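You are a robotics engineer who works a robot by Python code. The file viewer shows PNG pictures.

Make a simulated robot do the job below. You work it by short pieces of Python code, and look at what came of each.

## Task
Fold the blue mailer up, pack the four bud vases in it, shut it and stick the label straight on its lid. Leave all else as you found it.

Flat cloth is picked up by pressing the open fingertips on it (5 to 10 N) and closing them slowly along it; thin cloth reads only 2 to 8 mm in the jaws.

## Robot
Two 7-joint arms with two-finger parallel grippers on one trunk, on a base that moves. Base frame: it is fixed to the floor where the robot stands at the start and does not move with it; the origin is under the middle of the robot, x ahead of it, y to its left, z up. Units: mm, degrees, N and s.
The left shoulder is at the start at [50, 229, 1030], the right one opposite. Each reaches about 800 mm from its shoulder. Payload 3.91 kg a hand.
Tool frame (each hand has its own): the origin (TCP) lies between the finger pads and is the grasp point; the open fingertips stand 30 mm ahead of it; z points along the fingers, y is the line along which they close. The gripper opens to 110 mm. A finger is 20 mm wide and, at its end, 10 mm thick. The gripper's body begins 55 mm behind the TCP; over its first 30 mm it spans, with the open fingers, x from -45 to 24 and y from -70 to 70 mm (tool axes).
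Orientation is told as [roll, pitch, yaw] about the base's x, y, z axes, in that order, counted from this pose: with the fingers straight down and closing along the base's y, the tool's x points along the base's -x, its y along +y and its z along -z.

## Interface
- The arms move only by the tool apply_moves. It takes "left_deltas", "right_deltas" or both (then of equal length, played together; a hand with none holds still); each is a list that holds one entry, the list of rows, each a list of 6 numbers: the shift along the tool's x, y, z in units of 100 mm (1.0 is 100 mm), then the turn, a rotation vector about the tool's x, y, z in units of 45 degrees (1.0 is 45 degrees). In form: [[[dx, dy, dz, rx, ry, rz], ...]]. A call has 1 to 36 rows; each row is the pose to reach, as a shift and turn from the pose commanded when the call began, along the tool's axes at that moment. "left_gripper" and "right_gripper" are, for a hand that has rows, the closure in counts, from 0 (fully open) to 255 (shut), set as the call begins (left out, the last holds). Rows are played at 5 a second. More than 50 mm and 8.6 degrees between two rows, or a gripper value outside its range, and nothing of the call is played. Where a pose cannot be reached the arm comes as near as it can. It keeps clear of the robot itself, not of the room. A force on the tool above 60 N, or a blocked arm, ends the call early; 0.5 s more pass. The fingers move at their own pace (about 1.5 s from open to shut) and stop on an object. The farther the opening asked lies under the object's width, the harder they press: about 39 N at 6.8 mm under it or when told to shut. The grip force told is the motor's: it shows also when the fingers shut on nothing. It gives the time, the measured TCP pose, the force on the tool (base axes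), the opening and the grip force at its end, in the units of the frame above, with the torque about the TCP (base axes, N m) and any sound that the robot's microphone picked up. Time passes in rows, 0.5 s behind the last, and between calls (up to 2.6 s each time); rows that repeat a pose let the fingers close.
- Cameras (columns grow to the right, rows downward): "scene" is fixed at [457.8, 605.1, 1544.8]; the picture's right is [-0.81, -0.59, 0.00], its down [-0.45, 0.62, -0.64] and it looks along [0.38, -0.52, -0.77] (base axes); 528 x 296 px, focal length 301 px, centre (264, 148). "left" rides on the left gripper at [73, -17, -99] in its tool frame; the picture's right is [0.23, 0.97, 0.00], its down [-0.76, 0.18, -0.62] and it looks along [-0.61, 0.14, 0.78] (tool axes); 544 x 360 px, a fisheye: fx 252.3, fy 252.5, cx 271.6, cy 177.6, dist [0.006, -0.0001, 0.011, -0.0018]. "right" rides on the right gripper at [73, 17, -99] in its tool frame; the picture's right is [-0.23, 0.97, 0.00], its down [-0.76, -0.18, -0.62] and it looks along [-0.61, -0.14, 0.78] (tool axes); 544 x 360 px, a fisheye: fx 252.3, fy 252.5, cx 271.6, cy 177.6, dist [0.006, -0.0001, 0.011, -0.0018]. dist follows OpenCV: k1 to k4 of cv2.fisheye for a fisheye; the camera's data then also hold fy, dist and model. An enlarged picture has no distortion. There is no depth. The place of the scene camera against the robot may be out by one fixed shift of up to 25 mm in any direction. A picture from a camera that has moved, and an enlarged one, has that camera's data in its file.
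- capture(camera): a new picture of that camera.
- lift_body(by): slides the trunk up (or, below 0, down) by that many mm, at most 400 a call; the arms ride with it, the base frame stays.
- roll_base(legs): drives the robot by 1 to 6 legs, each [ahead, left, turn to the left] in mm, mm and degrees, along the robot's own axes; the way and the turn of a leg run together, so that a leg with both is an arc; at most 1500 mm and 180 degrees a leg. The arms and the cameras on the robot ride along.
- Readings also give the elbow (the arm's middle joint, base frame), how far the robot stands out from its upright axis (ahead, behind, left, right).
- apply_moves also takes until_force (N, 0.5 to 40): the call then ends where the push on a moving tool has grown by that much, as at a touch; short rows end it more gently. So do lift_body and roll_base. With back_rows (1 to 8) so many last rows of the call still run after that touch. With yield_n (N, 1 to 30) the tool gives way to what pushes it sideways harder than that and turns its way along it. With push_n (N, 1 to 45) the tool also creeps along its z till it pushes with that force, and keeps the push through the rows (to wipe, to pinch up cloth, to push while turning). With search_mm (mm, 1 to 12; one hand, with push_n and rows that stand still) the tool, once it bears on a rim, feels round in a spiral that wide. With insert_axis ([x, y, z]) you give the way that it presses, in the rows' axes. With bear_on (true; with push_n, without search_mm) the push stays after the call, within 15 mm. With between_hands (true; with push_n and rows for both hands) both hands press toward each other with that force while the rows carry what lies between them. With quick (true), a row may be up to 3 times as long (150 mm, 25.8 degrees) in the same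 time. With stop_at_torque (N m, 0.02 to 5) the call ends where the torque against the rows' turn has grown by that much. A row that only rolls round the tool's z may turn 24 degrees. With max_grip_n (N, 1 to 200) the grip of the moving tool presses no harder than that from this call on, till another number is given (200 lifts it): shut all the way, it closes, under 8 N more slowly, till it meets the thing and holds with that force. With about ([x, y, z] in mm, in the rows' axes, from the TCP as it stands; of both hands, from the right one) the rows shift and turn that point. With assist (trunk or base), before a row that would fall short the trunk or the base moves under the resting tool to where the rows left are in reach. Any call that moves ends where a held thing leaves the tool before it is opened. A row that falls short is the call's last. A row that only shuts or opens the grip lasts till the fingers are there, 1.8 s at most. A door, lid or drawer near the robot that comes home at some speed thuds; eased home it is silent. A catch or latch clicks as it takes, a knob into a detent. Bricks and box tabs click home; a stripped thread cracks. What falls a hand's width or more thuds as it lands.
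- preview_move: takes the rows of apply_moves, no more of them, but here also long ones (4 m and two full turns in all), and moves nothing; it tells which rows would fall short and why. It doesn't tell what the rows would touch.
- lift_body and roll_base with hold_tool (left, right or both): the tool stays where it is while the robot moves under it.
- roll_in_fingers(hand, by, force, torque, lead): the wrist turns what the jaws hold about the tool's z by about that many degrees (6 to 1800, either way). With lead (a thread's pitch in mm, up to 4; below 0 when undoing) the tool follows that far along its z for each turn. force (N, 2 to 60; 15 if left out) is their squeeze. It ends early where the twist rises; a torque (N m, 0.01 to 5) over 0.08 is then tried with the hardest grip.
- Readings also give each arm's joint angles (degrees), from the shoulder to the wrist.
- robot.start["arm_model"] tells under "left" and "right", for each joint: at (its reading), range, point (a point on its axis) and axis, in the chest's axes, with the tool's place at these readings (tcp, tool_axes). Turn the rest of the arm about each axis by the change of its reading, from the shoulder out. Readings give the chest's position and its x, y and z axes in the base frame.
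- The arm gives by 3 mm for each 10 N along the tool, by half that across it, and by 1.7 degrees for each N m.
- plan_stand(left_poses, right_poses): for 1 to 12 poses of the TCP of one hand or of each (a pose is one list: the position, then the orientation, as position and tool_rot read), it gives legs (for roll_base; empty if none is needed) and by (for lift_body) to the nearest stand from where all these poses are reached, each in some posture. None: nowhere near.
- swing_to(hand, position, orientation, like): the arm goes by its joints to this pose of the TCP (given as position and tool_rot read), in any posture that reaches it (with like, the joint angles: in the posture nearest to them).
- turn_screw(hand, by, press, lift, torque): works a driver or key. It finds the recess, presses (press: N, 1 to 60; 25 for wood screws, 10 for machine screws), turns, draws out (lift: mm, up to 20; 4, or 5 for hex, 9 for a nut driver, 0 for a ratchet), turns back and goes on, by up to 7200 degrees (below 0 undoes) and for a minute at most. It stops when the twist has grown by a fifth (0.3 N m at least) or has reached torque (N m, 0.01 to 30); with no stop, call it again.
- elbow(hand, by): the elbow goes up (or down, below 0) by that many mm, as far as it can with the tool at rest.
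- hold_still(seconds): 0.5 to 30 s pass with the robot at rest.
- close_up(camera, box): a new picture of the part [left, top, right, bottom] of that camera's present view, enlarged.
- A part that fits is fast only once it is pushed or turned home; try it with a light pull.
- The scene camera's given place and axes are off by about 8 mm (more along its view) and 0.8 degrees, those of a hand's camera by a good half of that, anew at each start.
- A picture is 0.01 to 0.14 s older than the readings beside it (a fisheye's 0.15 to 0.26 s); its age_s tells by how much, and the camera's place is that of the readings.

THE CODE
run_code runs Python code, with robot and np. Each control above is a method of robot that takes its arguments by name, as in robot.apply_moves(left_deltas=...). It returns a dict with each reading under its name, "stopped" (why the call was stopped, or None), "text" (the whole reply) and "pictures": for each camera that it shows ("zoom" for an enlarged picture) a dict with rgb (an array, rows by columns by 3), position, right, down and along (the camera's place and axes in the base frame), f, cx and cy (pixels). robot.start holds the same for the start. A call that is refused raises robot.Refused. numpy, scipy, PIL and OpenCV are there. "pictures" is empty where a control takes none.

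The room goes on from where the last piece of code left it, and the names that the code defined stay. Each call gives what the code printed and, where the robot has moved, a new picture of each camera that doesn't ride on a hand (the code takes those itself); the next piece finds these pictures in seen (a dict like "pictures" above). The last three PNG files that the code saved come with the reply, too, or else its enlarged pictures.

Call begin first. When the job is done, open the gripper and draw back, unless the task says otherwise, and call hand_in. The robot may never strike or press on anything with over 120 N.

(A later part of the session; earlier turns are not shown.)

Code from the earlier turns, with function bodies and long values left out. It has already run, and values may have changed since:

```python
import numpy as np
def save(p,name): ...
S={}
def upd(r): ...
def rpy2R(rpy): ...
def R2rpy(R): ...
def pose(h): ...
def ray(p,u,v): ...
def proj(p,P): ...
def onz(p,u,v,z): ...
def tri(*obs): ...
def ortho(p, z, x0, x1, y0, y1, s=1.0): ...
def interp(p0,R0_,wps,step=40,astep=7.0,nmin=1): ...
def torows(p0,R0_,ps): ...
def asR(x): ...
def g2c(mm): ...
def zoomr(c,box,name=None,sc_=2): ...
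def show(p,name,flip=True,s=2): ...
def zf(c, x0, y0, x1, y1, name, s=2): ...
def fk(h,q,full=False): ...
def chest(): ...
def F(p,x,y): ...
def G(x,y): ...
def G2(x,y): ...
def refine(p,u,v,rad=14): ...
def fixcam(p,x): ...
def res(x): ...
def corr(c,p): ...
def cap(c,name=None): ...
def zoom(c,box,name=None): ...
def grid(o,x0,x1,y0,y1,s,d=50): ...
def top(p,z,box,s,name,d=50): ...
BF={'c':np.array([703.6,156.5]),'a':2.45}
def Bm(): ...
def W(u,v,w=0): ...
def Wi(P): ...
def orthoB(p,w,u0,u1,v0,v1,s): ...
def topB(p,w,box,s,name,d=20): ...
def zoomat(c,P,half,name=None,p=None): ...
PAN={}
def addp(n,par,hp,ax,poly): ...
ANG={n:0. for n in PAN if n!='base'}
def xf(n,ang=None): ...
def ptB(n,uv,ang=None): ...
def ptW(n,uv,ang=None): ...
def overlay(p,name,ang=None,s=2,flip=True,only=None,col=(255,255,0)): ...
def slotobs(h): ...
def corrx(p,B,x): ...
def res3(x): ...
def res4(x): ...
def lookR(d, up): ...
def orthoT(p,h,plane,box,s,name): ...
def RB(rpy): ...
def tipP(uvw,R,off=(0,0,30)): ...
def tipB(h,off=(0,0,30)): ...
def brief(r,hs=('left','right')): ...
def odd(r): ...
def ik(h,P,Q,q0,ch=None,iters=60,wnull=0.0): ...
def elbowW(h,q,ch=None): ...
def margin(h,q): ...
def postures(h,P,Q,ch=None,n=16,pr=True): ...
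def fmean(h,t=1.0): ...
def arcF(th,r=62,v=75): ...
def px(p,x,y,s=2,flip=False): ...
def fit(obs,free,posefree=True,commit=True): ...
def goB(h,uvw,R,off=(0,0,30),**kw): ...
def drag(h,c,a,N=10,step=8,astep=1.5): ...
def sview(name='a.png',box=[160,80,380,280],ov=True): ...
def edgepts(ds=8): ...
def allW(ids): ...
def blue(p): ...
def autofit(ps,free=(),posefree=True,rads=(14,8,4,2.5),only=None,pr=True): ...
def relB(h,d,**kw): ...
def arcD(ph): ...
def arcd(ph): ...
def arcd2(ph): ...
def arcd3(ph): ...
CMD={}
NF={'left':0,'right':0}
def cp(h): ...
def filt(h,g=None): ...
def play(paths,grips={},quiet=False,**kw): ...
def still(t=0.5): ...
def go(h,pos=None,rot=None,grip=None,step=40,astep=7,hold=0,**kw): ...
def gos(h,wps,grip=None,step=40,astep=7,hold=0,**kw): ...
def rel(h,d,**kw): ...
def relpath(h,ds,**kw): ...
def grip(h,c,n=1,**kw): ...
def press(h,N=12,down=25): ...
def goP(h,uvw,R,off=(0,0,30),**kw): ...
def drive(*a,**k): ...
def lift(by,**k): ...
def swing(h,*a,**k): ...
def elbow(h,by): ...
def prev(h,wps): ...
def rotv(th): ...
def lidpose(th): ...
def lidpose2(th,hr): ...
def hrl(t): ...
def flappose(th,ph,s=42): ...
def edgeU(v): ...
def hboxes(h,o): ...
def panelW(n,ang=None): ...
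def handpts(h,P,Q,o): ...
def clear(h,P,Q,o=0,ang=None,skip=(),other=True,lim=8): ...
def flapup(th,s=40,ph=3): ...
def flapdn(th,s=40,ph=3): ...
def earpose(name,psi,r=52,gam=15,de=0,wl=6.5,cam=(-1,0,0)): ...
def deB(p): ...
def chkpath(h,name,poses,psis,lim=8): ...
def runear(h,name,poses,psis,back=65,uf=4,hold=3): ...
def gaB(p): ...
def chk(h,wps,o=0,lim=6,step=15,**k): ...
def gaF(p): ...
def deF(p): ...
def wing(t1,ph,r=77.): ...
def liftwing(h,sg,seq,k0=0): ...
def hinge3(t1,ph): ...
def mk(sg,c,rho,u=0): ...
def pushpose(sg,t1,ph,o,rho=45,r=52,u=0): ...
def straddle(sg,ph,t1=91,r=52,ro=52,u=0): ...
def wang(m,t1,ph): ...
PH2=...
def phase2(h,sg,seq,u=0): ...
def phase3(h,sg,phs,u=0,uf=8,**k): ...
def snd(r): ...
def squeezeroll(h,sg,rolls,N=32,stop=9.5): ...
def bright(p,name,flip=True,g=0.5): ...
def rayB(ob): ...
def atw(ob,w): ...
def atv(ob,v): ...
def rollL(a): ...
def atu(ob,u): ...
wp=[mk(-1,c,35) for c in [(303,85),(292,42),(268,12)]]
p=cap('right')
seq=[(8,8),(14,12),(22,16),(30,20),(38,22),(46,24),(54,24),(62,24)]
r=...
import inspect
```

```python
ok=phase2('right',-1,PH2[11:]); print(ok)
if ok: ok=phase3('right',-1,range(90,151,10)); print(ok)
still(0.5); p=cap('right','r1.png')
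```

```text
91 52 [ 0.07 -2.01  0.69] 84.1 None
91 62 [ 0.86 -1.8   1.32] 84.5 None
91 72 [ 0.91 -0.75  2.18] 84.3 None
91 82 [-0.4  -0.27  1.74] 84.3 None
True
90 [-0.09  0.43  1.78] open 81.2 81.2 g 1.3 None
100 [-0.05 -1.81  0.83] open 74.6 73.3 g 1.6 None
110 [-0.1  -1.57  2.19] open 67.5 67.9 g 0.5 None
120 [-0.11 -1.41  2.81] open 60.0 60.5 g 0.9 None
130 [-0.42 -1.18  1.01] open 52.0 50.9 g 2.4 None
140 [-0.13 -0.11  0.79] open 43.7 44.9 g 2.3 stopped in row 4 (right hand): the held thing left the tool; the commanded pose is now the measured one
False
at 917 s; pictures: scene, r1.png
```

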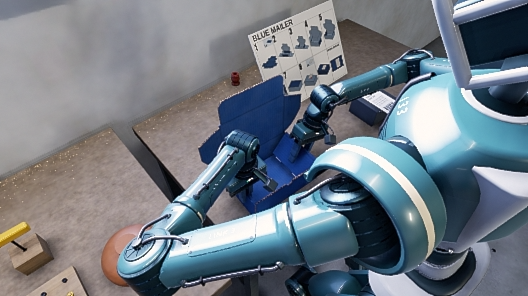

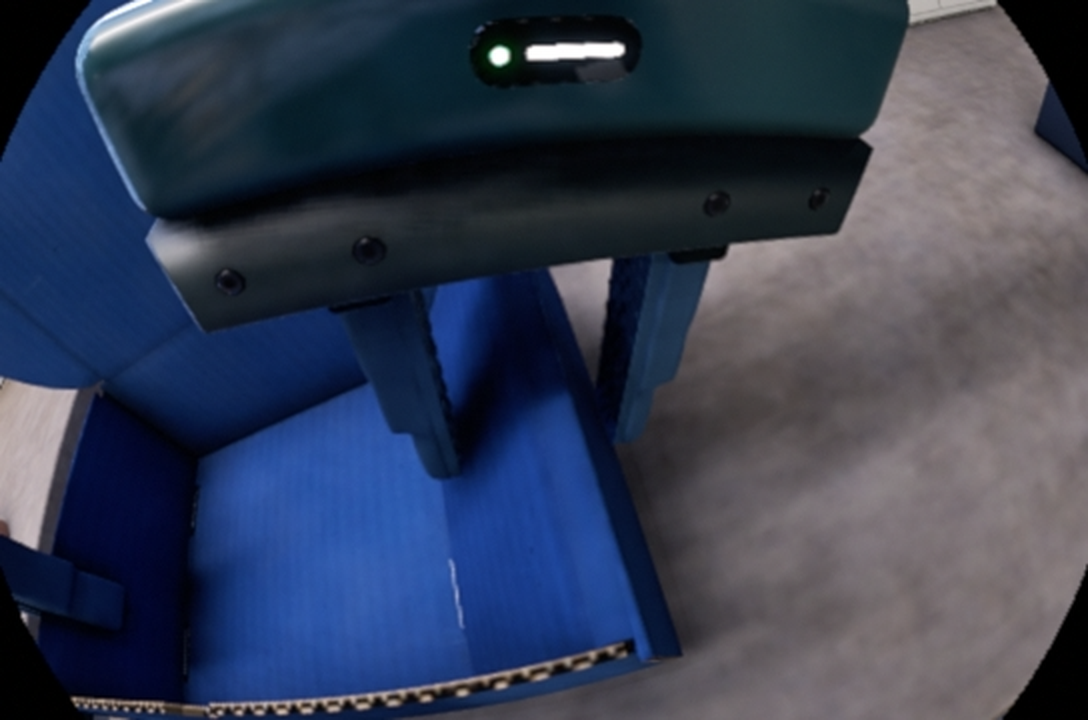

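```python
ok=phase3('right',-1,[140,150]); print(ok)
if ok: ok=phase3('right',-1,[158,166],t1=90.5); print(ok)
still(0.5); p=cap('right','r1.png')
```

```text
140 [0.03 2.38 0.69] open 43.7 44.1 g 1.6 None
150 [-0.68  0.86  2.21] open 35.1 38.5 g 0.8 None
True
158 [-0.52  1.71  1.9 ] open 28.1 28.4 g 0.7 None
166 [0.59 3.83 4.22] open 21.0 24.1 g 14.5 None
True
at 924 s; pictures: scene, r1.png
```

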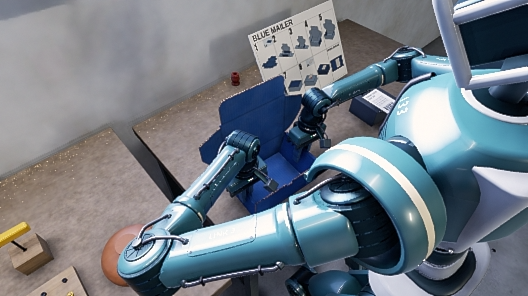

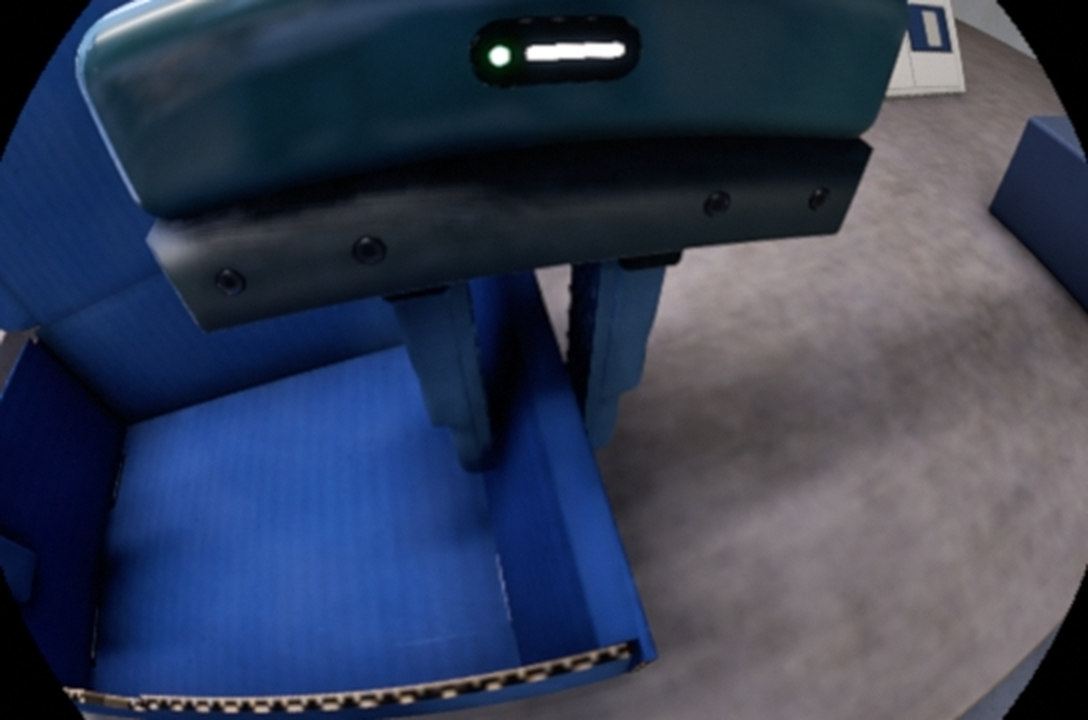

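```python
squeezeroll('right',-1,[2,2,2,1.5,0,0])
still(0.5); p=cap('right','r1.png'); print(S['right_opening'], tipB('right'))
```

```text
2 [0.65 2.6  4.15] 23.0 26.9 [5.5, 0.0, -16.6] [0.52, -0.01, -0.21] [] []
2 [0.65 2.64 4.57] 22.4 25.4 [3.5, 0.0, -16.8] [0.5, -0.02, -0.06] [] []
2 [0.13 3.57 5.01] 22.3 25.0 [2.0, 0.0, -16.7] [0.64, -0.05, -0.08] [] []
1.5 [0.59 1.85 3.95] 22.3 24.8 [1.0, 0.1, -16.5] [0.9, -0.06, -0.16] [] []
0 [0.13 0.36 3.31] 22.0 31.3 [0.8, 0.2, -16.4] [0.89, -0.18, -0.07] [] []
0 [-0.05 -0.18  3.38] 21.7 29.7 [0.7, 0.3, -16.4] [0.86, -0.14, -0.02] [] []
21.7 [   0.85 -107.96   35.4 ]
at 935 s; pictures: scene, r1.png
```

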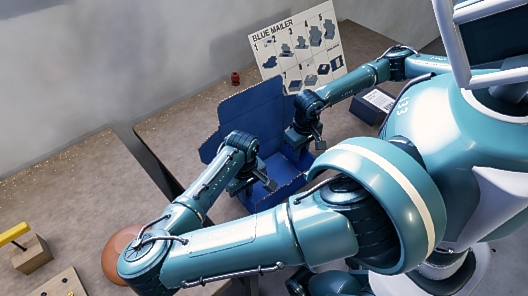

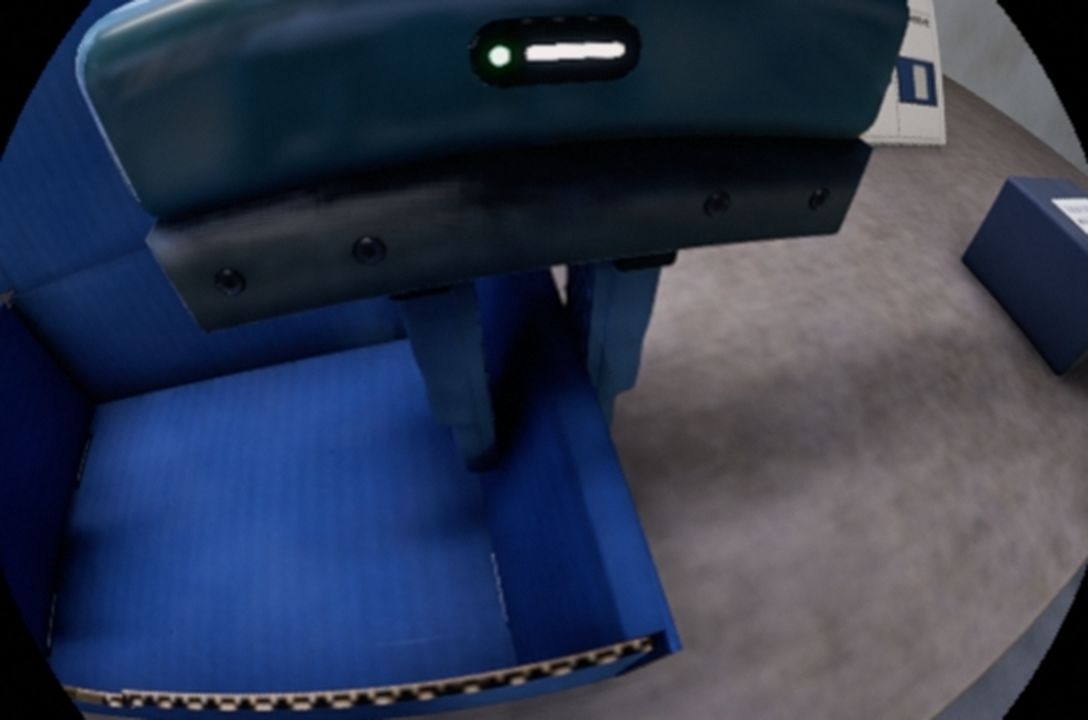

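```python
z=zoomat('left',W(0,-105,20),95,'z1.png'); 
z2=zoomat('right',W(-35,-105,10),55,'z2.png')
print(tipB('left'),S['left_force'],S['right_force'])
```

```text
[-23.81 114.44  48.3 ] [0.8, -0.1, -4.5] [-0.4, -0.3, 3.8]
at 935 s; pictures: z1.png, z2.png
```

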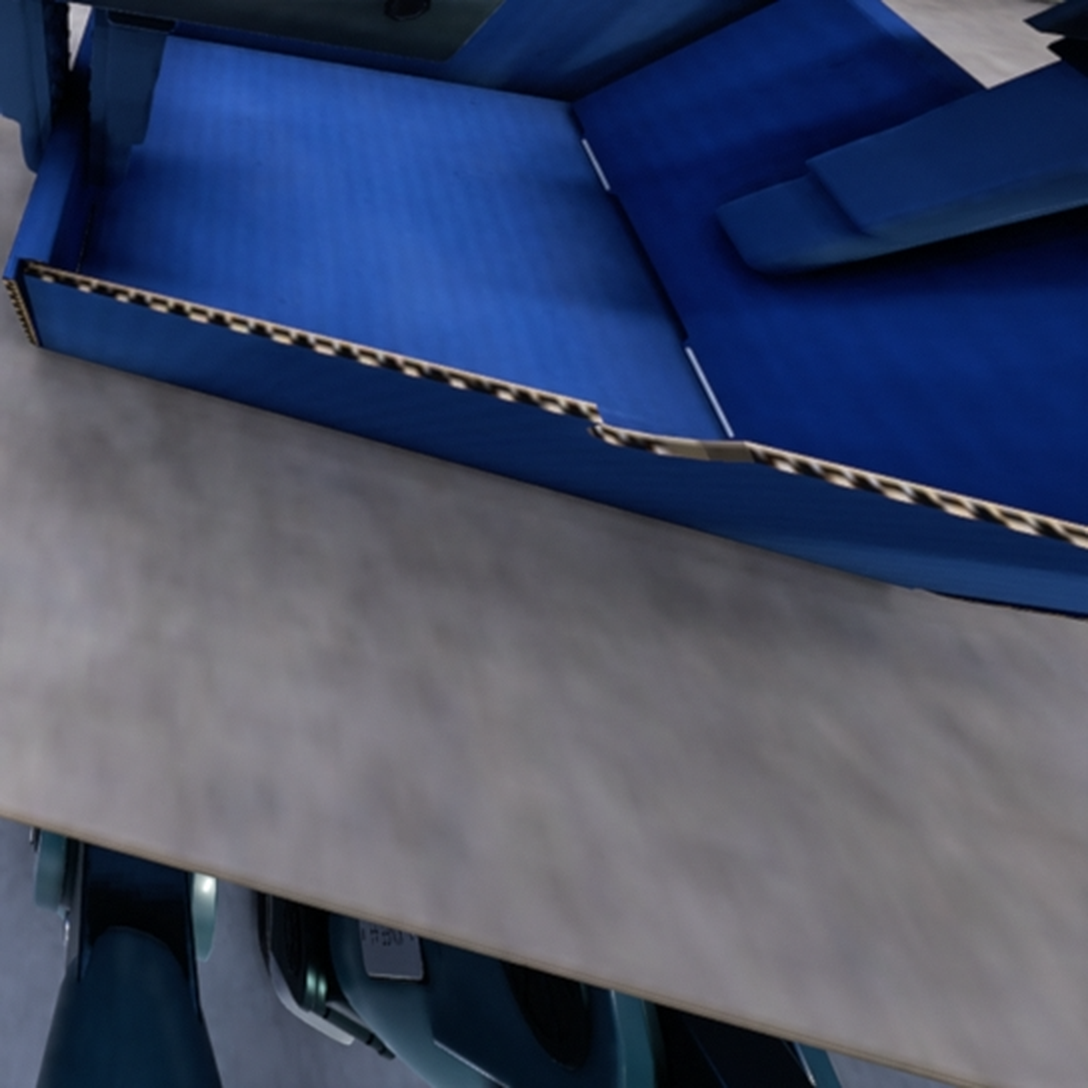

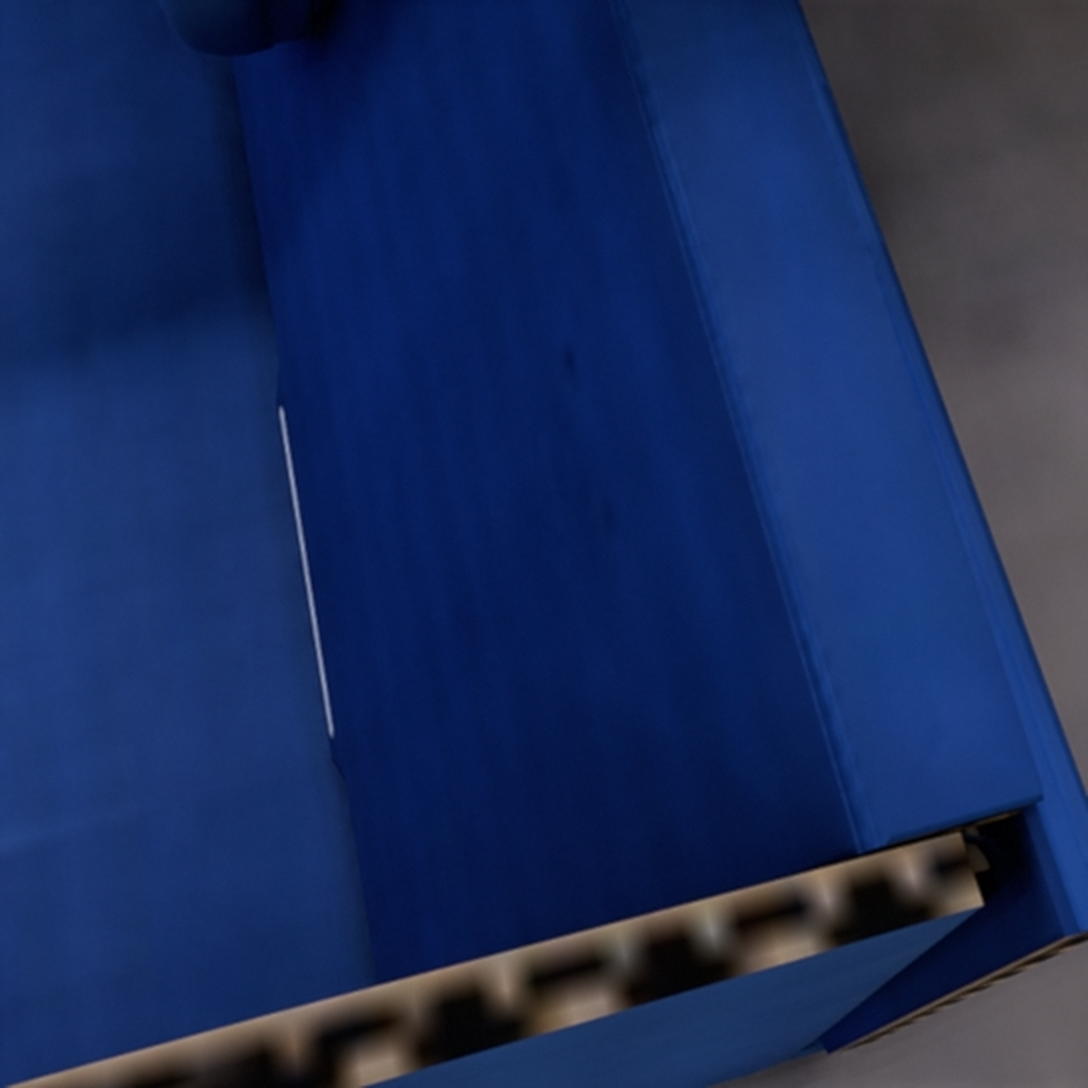

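```python
r=grip('right',g2c(38),5); print(S['right_opening'],Bm().T@fmean('right',0.5),Bm().T@fmean('left',0.5))
R0=Bm()@lookR((0,0,-1),(-1,0,0))
print(tipB('right'))
r=gos('right',[(tipP((0,-106,35),R0),R0),(tipP((0,-106,19),R0),R0)],step=4,until_force=5); print(tipB('right'),Bm().T@fmean('right',0.5))
p=cap('right','r1.png')
```

```text
37.8 [-0.08  0.44  0.26] [-0.12 -0.93 -1.81]
[   0.13 -109.46   35.1 ]
t=938.7
  right: tipB=[  -0.6 -107.3   18.2] rot=[0.2, 0.0, -16.6] F=[-0.3, 1.2, 0.3] open=38.1 g=0.4 q=[64, 16, -93, 98, -117, 84, -97]
[  -0.61 -107.35   18.2 ] [0.14 0.43 0.62]
at 939 s; pictures: scene, r1.png
```

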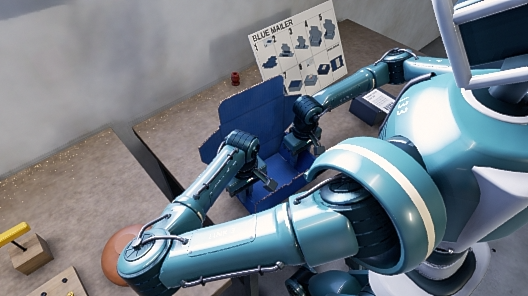

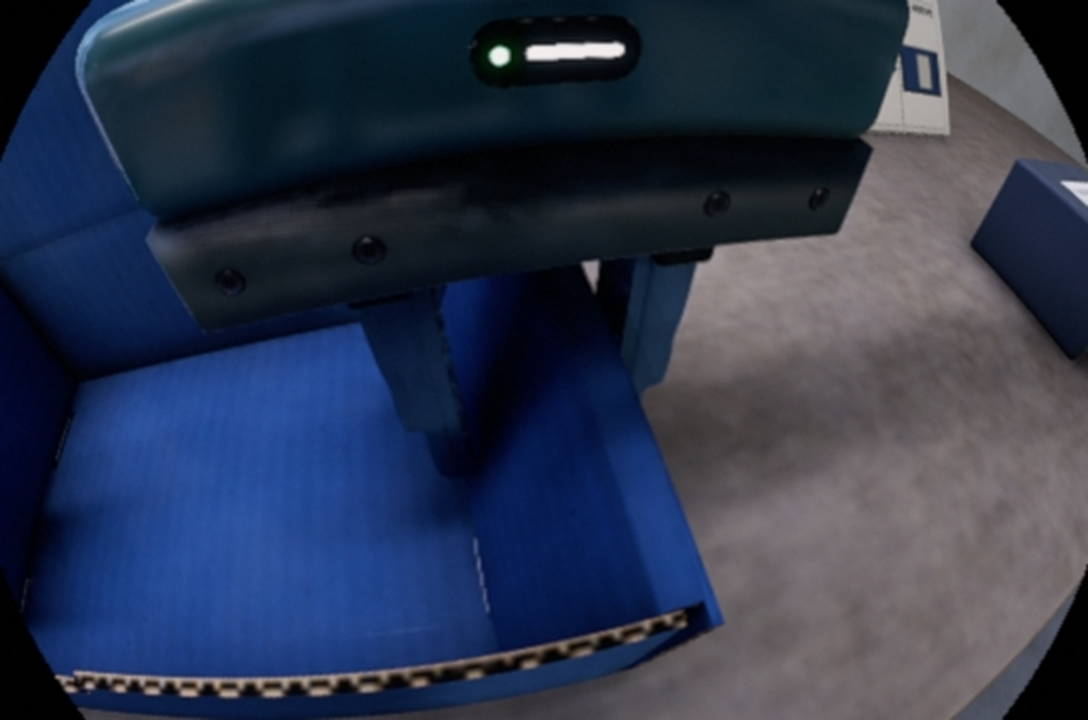

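```python
r=grip('left',g2c(34),5); print(S['left_opening'])
P=tipP((0,-109,18),R0)
r=play({'right':[(P,R0)]*8},{'right':255},quiet=True,max_grip_n=32); print(snd(r),S['right_opening'],S['right_grasp_force'],S['right_ft_torque'],r['stopped'])
r=still(1); print(snd(r),S['right_opening'],S['right_grasp_force'],S['right_ft_torque'],Bm().T@np.array(r['right_mean force']),Bm().T@np.array(r['left_mean force']))
p=cap('right','r1.png')
```

```text
34.6
[] 17.0 24.1 [0.57, 0.14, -0.11] None
[] 16.5 26.1 [0.52, 0.27, -0.2] [ 1.21 -0.73  4.14] [0.02 0.09 0.03]
at 944 s; pictures: scene, r1.png
```

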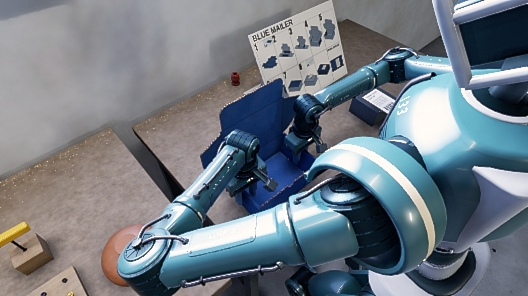

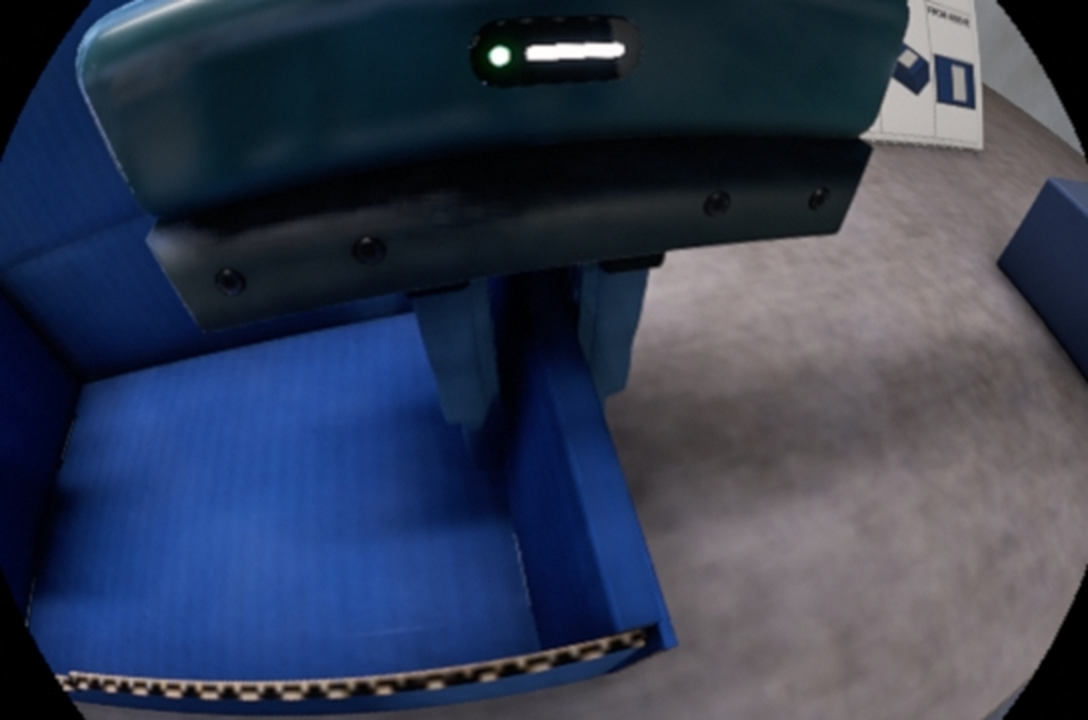

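```python
P=tipP((0,-109,19),R0)
r=play({'right':[(P,R0)]*8},{'right':255},quiet=True,max_grip_n=45); print(snd(r),S['right_opening'],S['right_grasp_force'],S['right_ft_torque'],r['stopped'])
r=still(1); print(snd(r),S['right_opening'],S['right_grasp_force'],S['right_ft_torque'],Bm().T@np.array(r['right_mean force']),Bm().T@np.array(r['left_mean force']))
p=cap('right','r1.png')
```

```text
[] 15.9 23.1 [0.47, 0.16, -0.2] None
[] 8.9 39.5 [0.06, 0.11, -0.04] [ 0.76 -0.39  2.66] [ 0.04 -0.04 -0.04]
at 946 s; pictures: scene, r1.png
```

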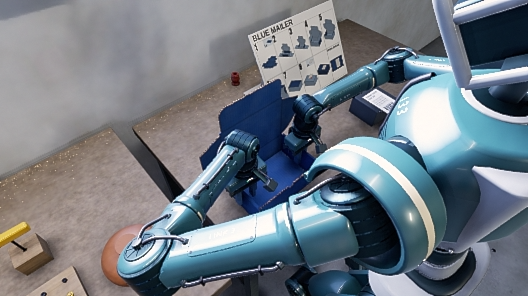

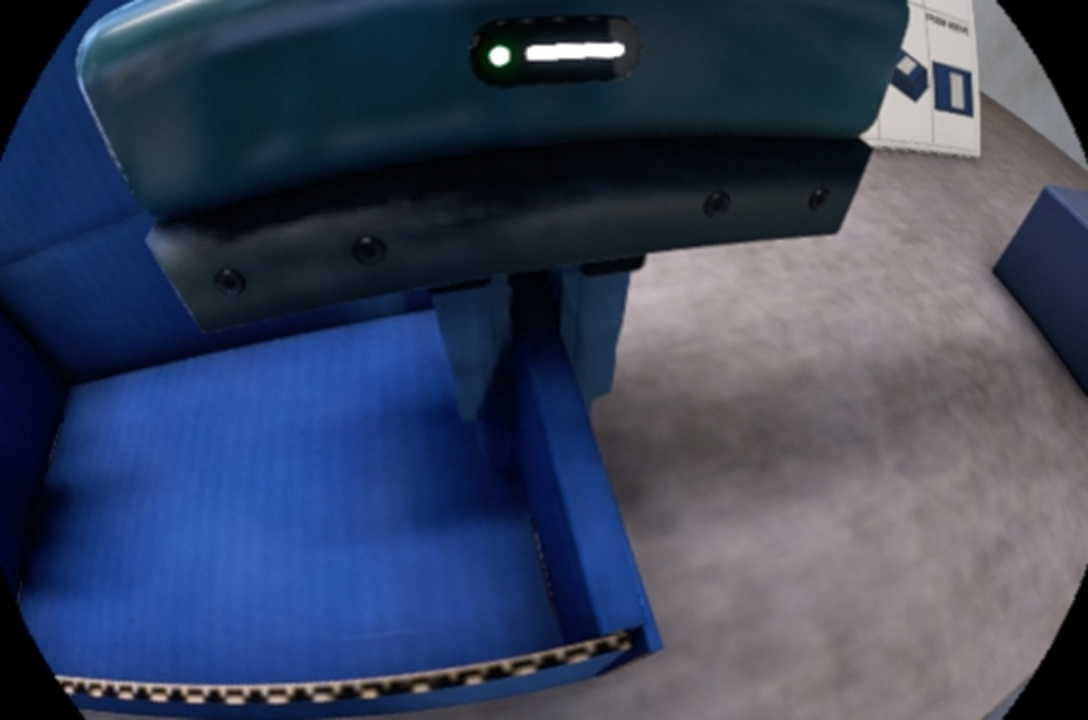

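```python
r=still(1); print(S['right_opening'],snd(r))
r=grip('right',g2c(40),6); print(snd(r),S['right_opening']); r=still(1.5); print(snd(r))
bright(zoomat('left',W(0,-105,25),50),'z1.png'); 
bright(zoomat('right',W(-30,-105,20),55),'z2.png')
bright(zoomat('right',W(0,110,25),50),'z3.png')
```

```text
8.9 []
t=949.3
  right: tipB=[   0.3 -108.4   19.4] rot=[0.0, 0.0, -12.3] F=[-0.3, 0.0, -0.2] open=39.8 g=0.1 q=[64, 16, -94, 98, -116, 83, -101]
  [left_mean force] [0.02, -0.04, -0.09]
  [right_mean force] [0.34, 0.06, 0.71]
  [heard] click, click
['heard: click, click'] 39.8
[]
at 951 s; pictures: scene, z1.png, z2.png, z3.png
```

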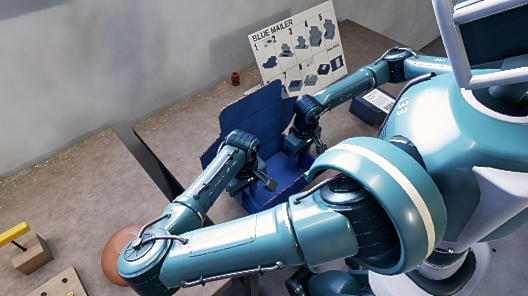

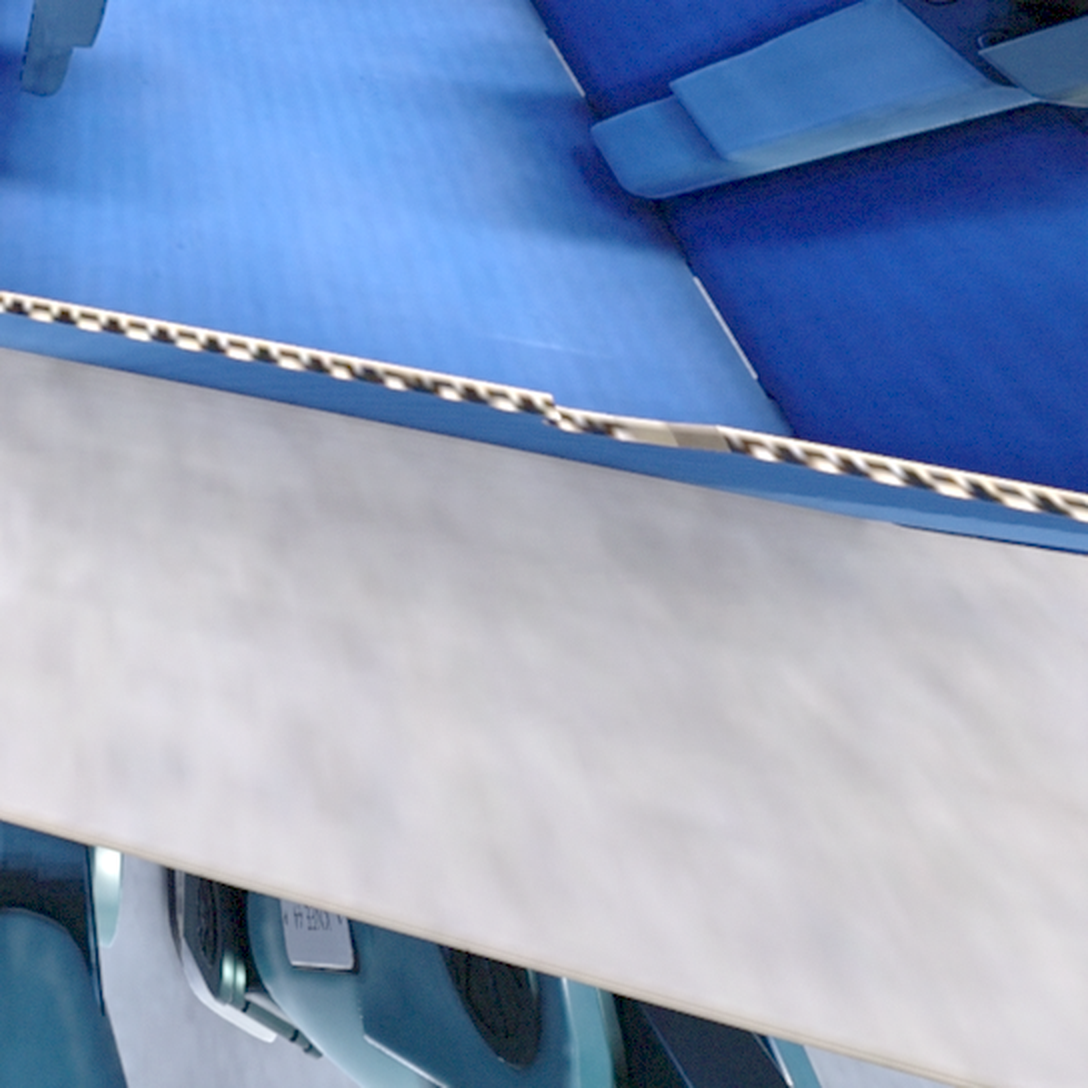

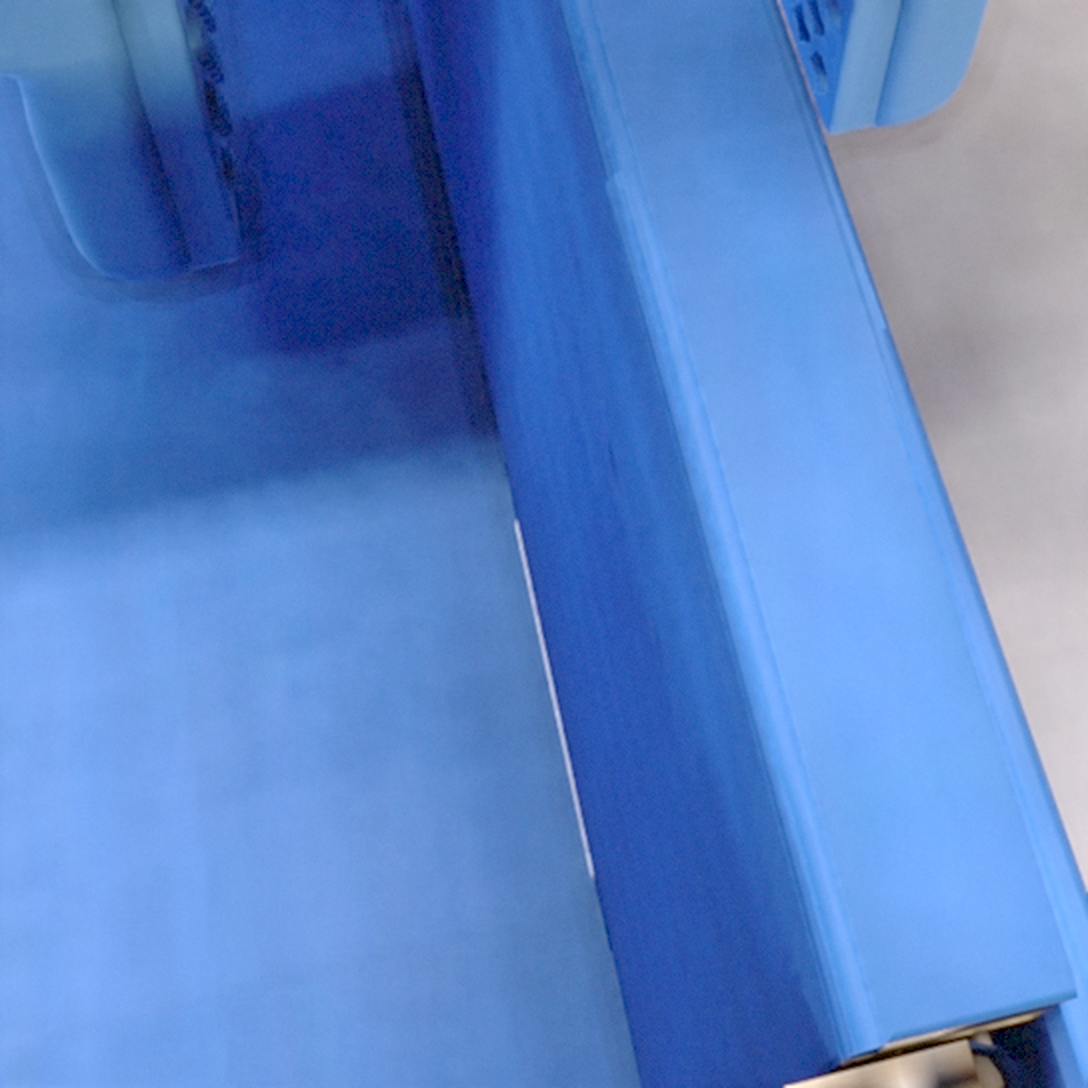

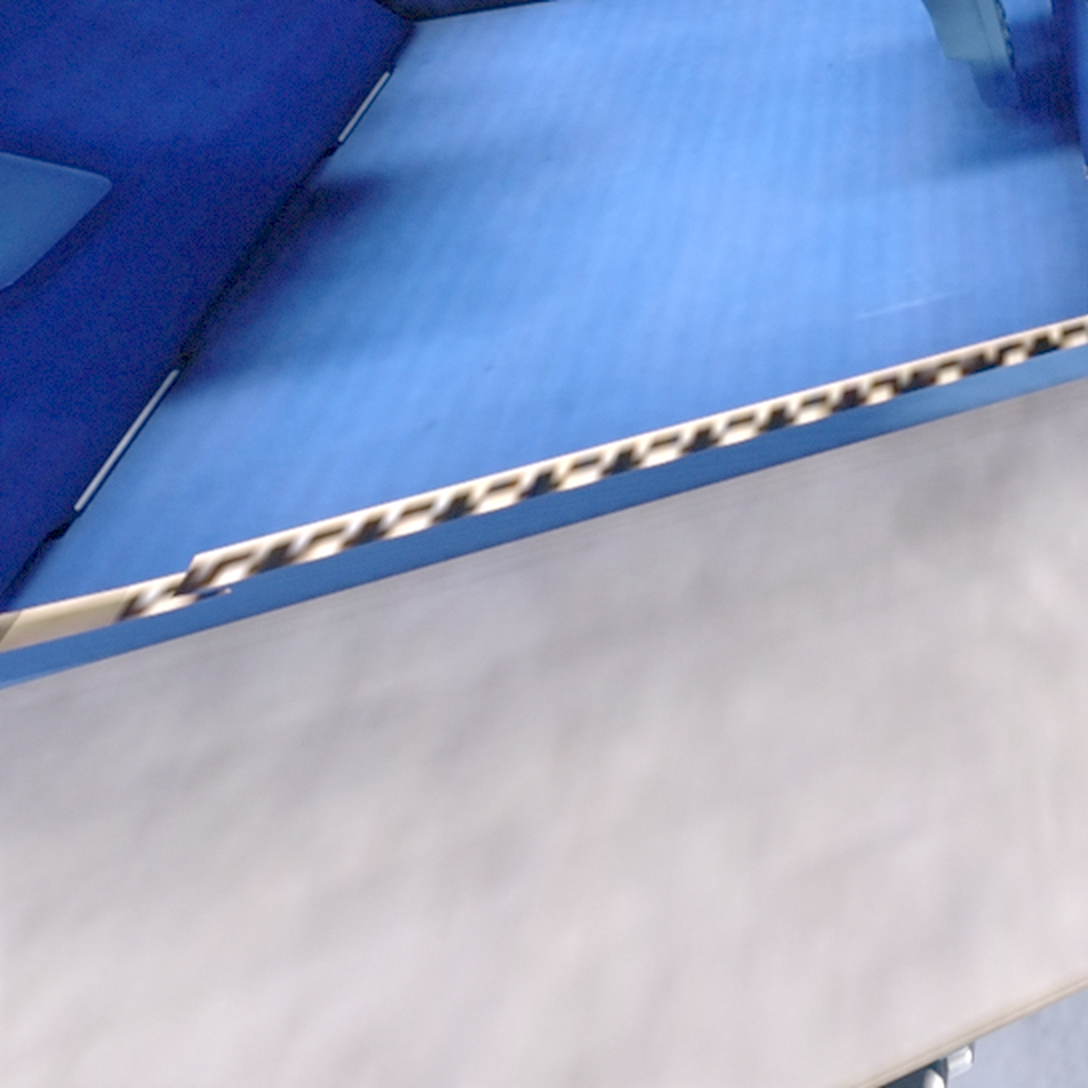

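```python
R0=np.diag([-1.,1.,-1.])
still(0.5)
for h in ('left','right'): CMD[h]=pose(h); NF[h]=0
import types
used=set()
def _names(co):
    s=set(co.co_names)
    for c in co.co_consts:
        if isinstance(c,types.CodeType): s|=_names(c)
    return s
for k,v in list(globals().items()):
    if isinstance(v,types.FunctionType) and v.__globals__ is globals(): used|=_names(v.__code__)
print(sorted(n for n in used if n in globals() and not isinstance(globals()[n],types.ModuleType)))
print(tipB('left'),S['left_tool_rot'],tipB('right'),S['right_tool_rot'])
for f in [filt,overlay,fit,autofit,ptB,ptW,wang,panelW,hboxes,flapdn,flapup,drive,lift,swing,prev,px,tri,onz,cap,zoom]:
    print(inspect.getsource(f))
print(PAN)
```

```text
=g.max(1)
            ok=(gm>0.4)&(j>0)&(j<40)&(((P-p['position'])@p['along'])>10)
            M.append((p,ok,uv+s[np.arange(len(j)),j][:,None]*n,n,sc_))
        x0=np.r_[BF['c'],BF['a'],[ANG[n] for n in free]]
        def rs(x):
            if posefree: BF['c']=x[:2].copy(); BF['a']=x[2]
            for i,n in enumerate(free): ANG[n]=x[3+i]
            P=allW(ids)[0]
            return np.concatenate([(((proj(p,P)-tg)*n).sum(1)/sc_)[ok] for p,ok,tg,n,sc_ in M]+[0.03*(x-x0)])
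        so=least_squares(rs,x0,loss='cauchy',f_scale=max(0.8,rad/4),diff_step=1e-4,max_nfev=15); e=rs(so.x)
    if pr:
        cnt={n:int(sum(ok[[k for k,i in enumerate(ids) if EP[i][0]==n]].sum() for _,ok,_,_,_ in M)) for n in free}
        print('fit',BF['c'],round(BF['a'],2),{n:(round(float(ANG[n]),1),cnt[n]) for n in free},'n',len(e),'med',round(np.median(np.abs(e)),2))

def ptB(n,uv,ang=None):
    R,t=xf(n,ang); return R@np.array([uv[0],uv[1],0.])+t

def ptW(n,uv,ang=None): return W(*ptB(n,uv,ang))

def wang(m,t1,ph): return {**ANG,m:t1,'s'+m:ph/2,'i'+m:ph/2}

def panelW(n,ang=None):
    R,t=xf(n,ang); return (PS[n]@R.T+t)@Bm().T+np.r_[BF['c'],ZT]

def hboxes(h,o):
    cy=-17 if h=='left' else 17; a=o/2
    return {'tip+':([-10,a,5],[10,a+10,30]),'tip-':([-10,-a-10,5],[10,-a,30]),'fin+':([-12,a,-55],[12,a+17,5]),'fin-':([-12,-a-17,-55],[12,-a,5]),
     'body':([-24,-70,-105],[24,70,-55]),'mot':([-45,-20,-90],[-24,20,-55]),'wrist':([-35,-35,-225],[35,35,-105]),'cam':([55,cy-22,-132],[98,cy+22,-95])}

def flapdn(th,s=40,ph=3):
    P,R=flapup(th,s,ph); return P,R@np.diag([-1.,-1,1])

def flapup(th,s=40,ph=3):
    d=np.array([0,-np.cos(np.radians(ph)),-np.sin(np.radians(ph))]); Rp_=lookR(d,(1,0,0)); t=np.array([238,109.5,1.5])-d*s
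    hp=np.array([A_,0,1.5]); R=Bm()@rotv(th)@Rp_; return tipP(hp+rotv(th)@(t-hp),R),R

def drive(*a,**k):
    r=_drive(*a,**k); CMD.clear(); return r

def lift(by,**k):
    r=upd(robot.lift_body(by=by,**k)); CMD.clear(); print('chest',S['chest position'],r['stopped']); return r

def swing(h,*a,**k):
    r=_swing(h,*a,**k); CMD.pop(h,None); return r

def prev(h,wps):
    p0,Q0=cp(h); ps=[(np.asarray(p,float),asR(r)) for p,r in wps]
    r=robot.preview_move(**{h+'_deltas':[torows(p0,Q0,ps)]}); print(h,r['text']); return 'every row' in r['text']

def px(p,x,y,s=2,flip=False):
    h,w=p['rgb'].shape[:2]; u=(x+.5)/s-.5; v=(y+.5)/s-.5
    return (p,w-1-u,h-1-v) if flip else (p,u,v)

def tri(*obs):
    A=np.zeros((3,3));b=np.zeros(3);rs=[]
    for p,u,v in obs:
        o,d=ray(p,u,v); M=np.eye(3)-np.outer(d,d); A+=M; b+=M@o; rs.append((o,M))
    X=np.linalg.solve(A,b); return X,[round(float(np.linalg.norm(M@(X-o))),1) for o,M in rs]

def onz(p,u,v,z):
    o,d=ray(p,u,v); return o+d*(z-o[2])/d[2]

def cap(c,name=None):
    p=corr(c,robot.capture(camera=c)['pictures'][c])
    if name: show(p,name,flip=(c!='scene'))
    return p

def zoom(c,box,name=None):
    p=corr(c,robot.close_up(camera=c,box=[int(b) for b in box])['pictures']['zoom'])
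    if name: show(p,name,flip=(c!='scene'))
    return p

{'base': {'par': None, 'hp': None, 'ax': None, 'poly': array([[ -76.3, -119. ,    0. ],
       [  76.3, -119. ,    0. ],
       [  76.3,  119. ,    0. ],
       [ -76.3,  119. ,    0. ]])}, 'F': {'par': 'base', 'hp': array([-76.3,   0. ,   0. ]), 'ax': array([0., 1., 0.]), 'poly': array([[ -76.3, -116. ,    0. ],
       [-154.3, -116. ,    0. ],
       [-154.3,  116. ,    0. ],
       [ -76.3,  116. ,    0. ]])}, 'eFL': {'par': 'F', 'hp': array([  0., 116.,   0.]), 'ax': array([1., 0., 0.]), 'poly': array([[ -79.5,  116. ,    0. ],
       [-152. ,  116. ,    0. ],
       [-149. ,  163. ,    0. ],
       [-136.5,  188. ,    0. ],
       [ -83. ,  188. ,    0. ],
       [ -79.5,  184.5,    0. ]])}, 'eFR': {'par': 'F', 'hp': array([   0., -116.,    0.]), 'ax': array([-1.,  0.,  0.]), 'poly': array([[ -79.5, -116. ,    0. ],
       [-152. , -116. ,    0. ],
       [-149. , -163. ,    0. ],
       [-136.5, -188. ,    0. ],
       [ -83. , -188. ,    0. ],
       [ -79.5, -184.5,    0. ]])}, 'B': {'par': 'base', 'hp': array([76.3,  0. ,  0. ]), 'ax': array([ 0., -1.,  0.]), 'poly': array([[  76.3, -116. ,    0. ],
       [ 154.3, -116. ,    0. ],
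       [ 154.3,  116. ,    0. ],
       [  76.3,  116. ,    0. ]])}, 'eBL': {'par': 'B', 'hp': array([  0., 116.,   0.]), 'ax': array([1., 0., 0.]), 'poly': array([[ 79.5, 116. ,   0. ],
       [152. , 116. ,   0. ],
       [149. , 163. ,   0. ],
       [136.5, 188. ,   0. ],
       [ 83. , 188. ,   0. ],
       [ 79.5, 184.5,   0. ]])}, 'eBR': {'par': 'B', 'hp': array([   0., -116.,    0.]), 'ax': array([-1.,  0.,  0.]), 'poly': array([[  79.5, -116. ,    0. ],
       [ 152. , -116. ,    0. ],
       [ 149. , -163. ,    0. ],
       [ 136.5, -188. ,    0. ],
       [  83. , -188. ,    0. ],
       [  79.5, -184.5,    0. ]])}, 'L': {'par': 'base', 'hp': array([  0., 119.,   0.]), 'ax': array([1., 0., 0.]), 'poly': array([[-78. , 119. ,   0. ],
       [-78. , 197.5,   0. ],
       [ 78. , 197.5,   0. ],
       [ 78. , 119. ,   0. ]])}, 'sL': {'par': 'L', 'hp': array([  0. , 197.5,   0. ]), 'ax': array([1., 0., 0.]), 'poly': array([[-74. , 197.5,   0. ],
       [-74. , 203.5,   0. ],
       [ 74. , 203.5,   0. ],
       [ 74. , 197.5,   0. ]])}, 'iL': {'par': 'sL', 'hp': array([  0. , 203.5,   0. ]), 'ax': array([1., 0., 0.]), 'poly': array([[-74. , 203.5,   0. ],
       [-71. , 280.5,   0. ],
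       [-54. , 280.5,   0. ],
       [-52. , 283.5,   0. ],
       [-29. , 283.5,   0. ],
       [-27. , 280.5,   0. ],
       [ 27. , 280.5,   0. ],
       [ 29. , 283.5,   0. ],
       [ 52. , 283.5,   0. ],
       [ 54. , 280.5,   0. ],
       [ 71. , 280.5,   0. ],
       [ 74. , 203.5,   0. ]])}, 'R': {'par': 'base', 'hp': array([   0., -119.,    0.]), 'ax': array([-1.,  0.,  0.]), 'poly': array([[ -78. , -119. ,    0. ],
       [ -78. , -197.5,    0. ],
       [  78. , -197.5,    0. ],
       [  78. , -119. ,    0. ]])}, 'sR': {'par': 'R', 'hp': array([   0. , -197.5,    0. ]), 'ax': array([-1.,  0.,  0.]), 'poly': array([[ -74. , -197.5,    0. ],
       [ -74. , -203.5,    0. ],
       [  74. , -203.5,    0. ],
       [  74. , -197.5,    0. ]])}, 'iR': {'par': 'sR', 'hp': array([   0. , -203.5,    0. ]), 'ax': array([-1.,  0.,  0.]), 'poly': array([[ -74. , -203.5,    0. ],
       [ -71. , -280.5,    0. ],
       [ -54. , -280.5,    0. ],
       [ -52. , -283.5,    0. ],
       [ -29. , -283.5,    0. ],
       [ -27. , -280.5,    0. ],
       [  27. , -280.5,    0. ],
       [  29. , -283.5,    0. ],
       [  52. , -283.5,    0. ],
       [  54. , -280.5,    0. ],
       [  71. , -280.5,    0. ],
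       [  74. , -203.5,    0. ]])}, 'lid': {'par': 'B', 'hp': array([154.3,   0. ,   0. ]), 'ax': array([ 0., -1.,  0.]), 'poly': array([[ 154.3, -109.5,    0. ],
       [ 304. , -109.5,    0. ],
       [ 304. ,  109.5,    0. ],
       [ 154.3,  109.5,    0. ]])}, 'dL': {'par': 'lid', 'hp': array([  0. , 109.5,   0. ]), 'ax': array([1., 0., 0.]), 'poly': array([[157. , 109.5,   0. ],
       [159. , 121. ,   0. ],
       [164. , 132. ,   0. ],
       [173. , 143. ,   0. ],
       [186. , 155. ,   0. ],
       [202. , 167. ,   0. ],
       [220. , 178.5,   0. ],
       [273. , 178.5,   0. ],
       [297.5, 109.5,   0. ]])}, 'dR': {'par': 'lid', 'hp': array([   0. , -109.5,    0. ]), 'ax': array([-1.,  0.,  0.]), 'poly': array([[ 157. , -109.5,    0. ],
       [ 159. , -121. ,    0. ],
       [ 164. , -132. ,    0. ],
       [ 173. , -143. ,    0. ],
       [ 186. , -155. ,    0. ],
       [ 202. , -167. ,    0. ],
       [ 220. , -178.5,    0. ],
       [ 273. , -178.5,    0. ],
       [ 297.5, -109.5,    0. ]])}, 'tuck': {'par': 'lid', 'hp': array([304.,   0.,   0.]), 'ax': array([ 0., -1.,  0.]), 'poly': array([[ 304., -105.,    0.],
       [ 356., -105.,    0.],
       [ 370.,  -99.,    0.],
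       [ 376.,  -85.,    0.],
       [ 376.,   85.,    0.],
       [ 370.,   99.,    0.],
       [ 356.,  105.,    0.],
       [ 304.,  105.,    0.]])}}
at 951 s; pictures: scene
```

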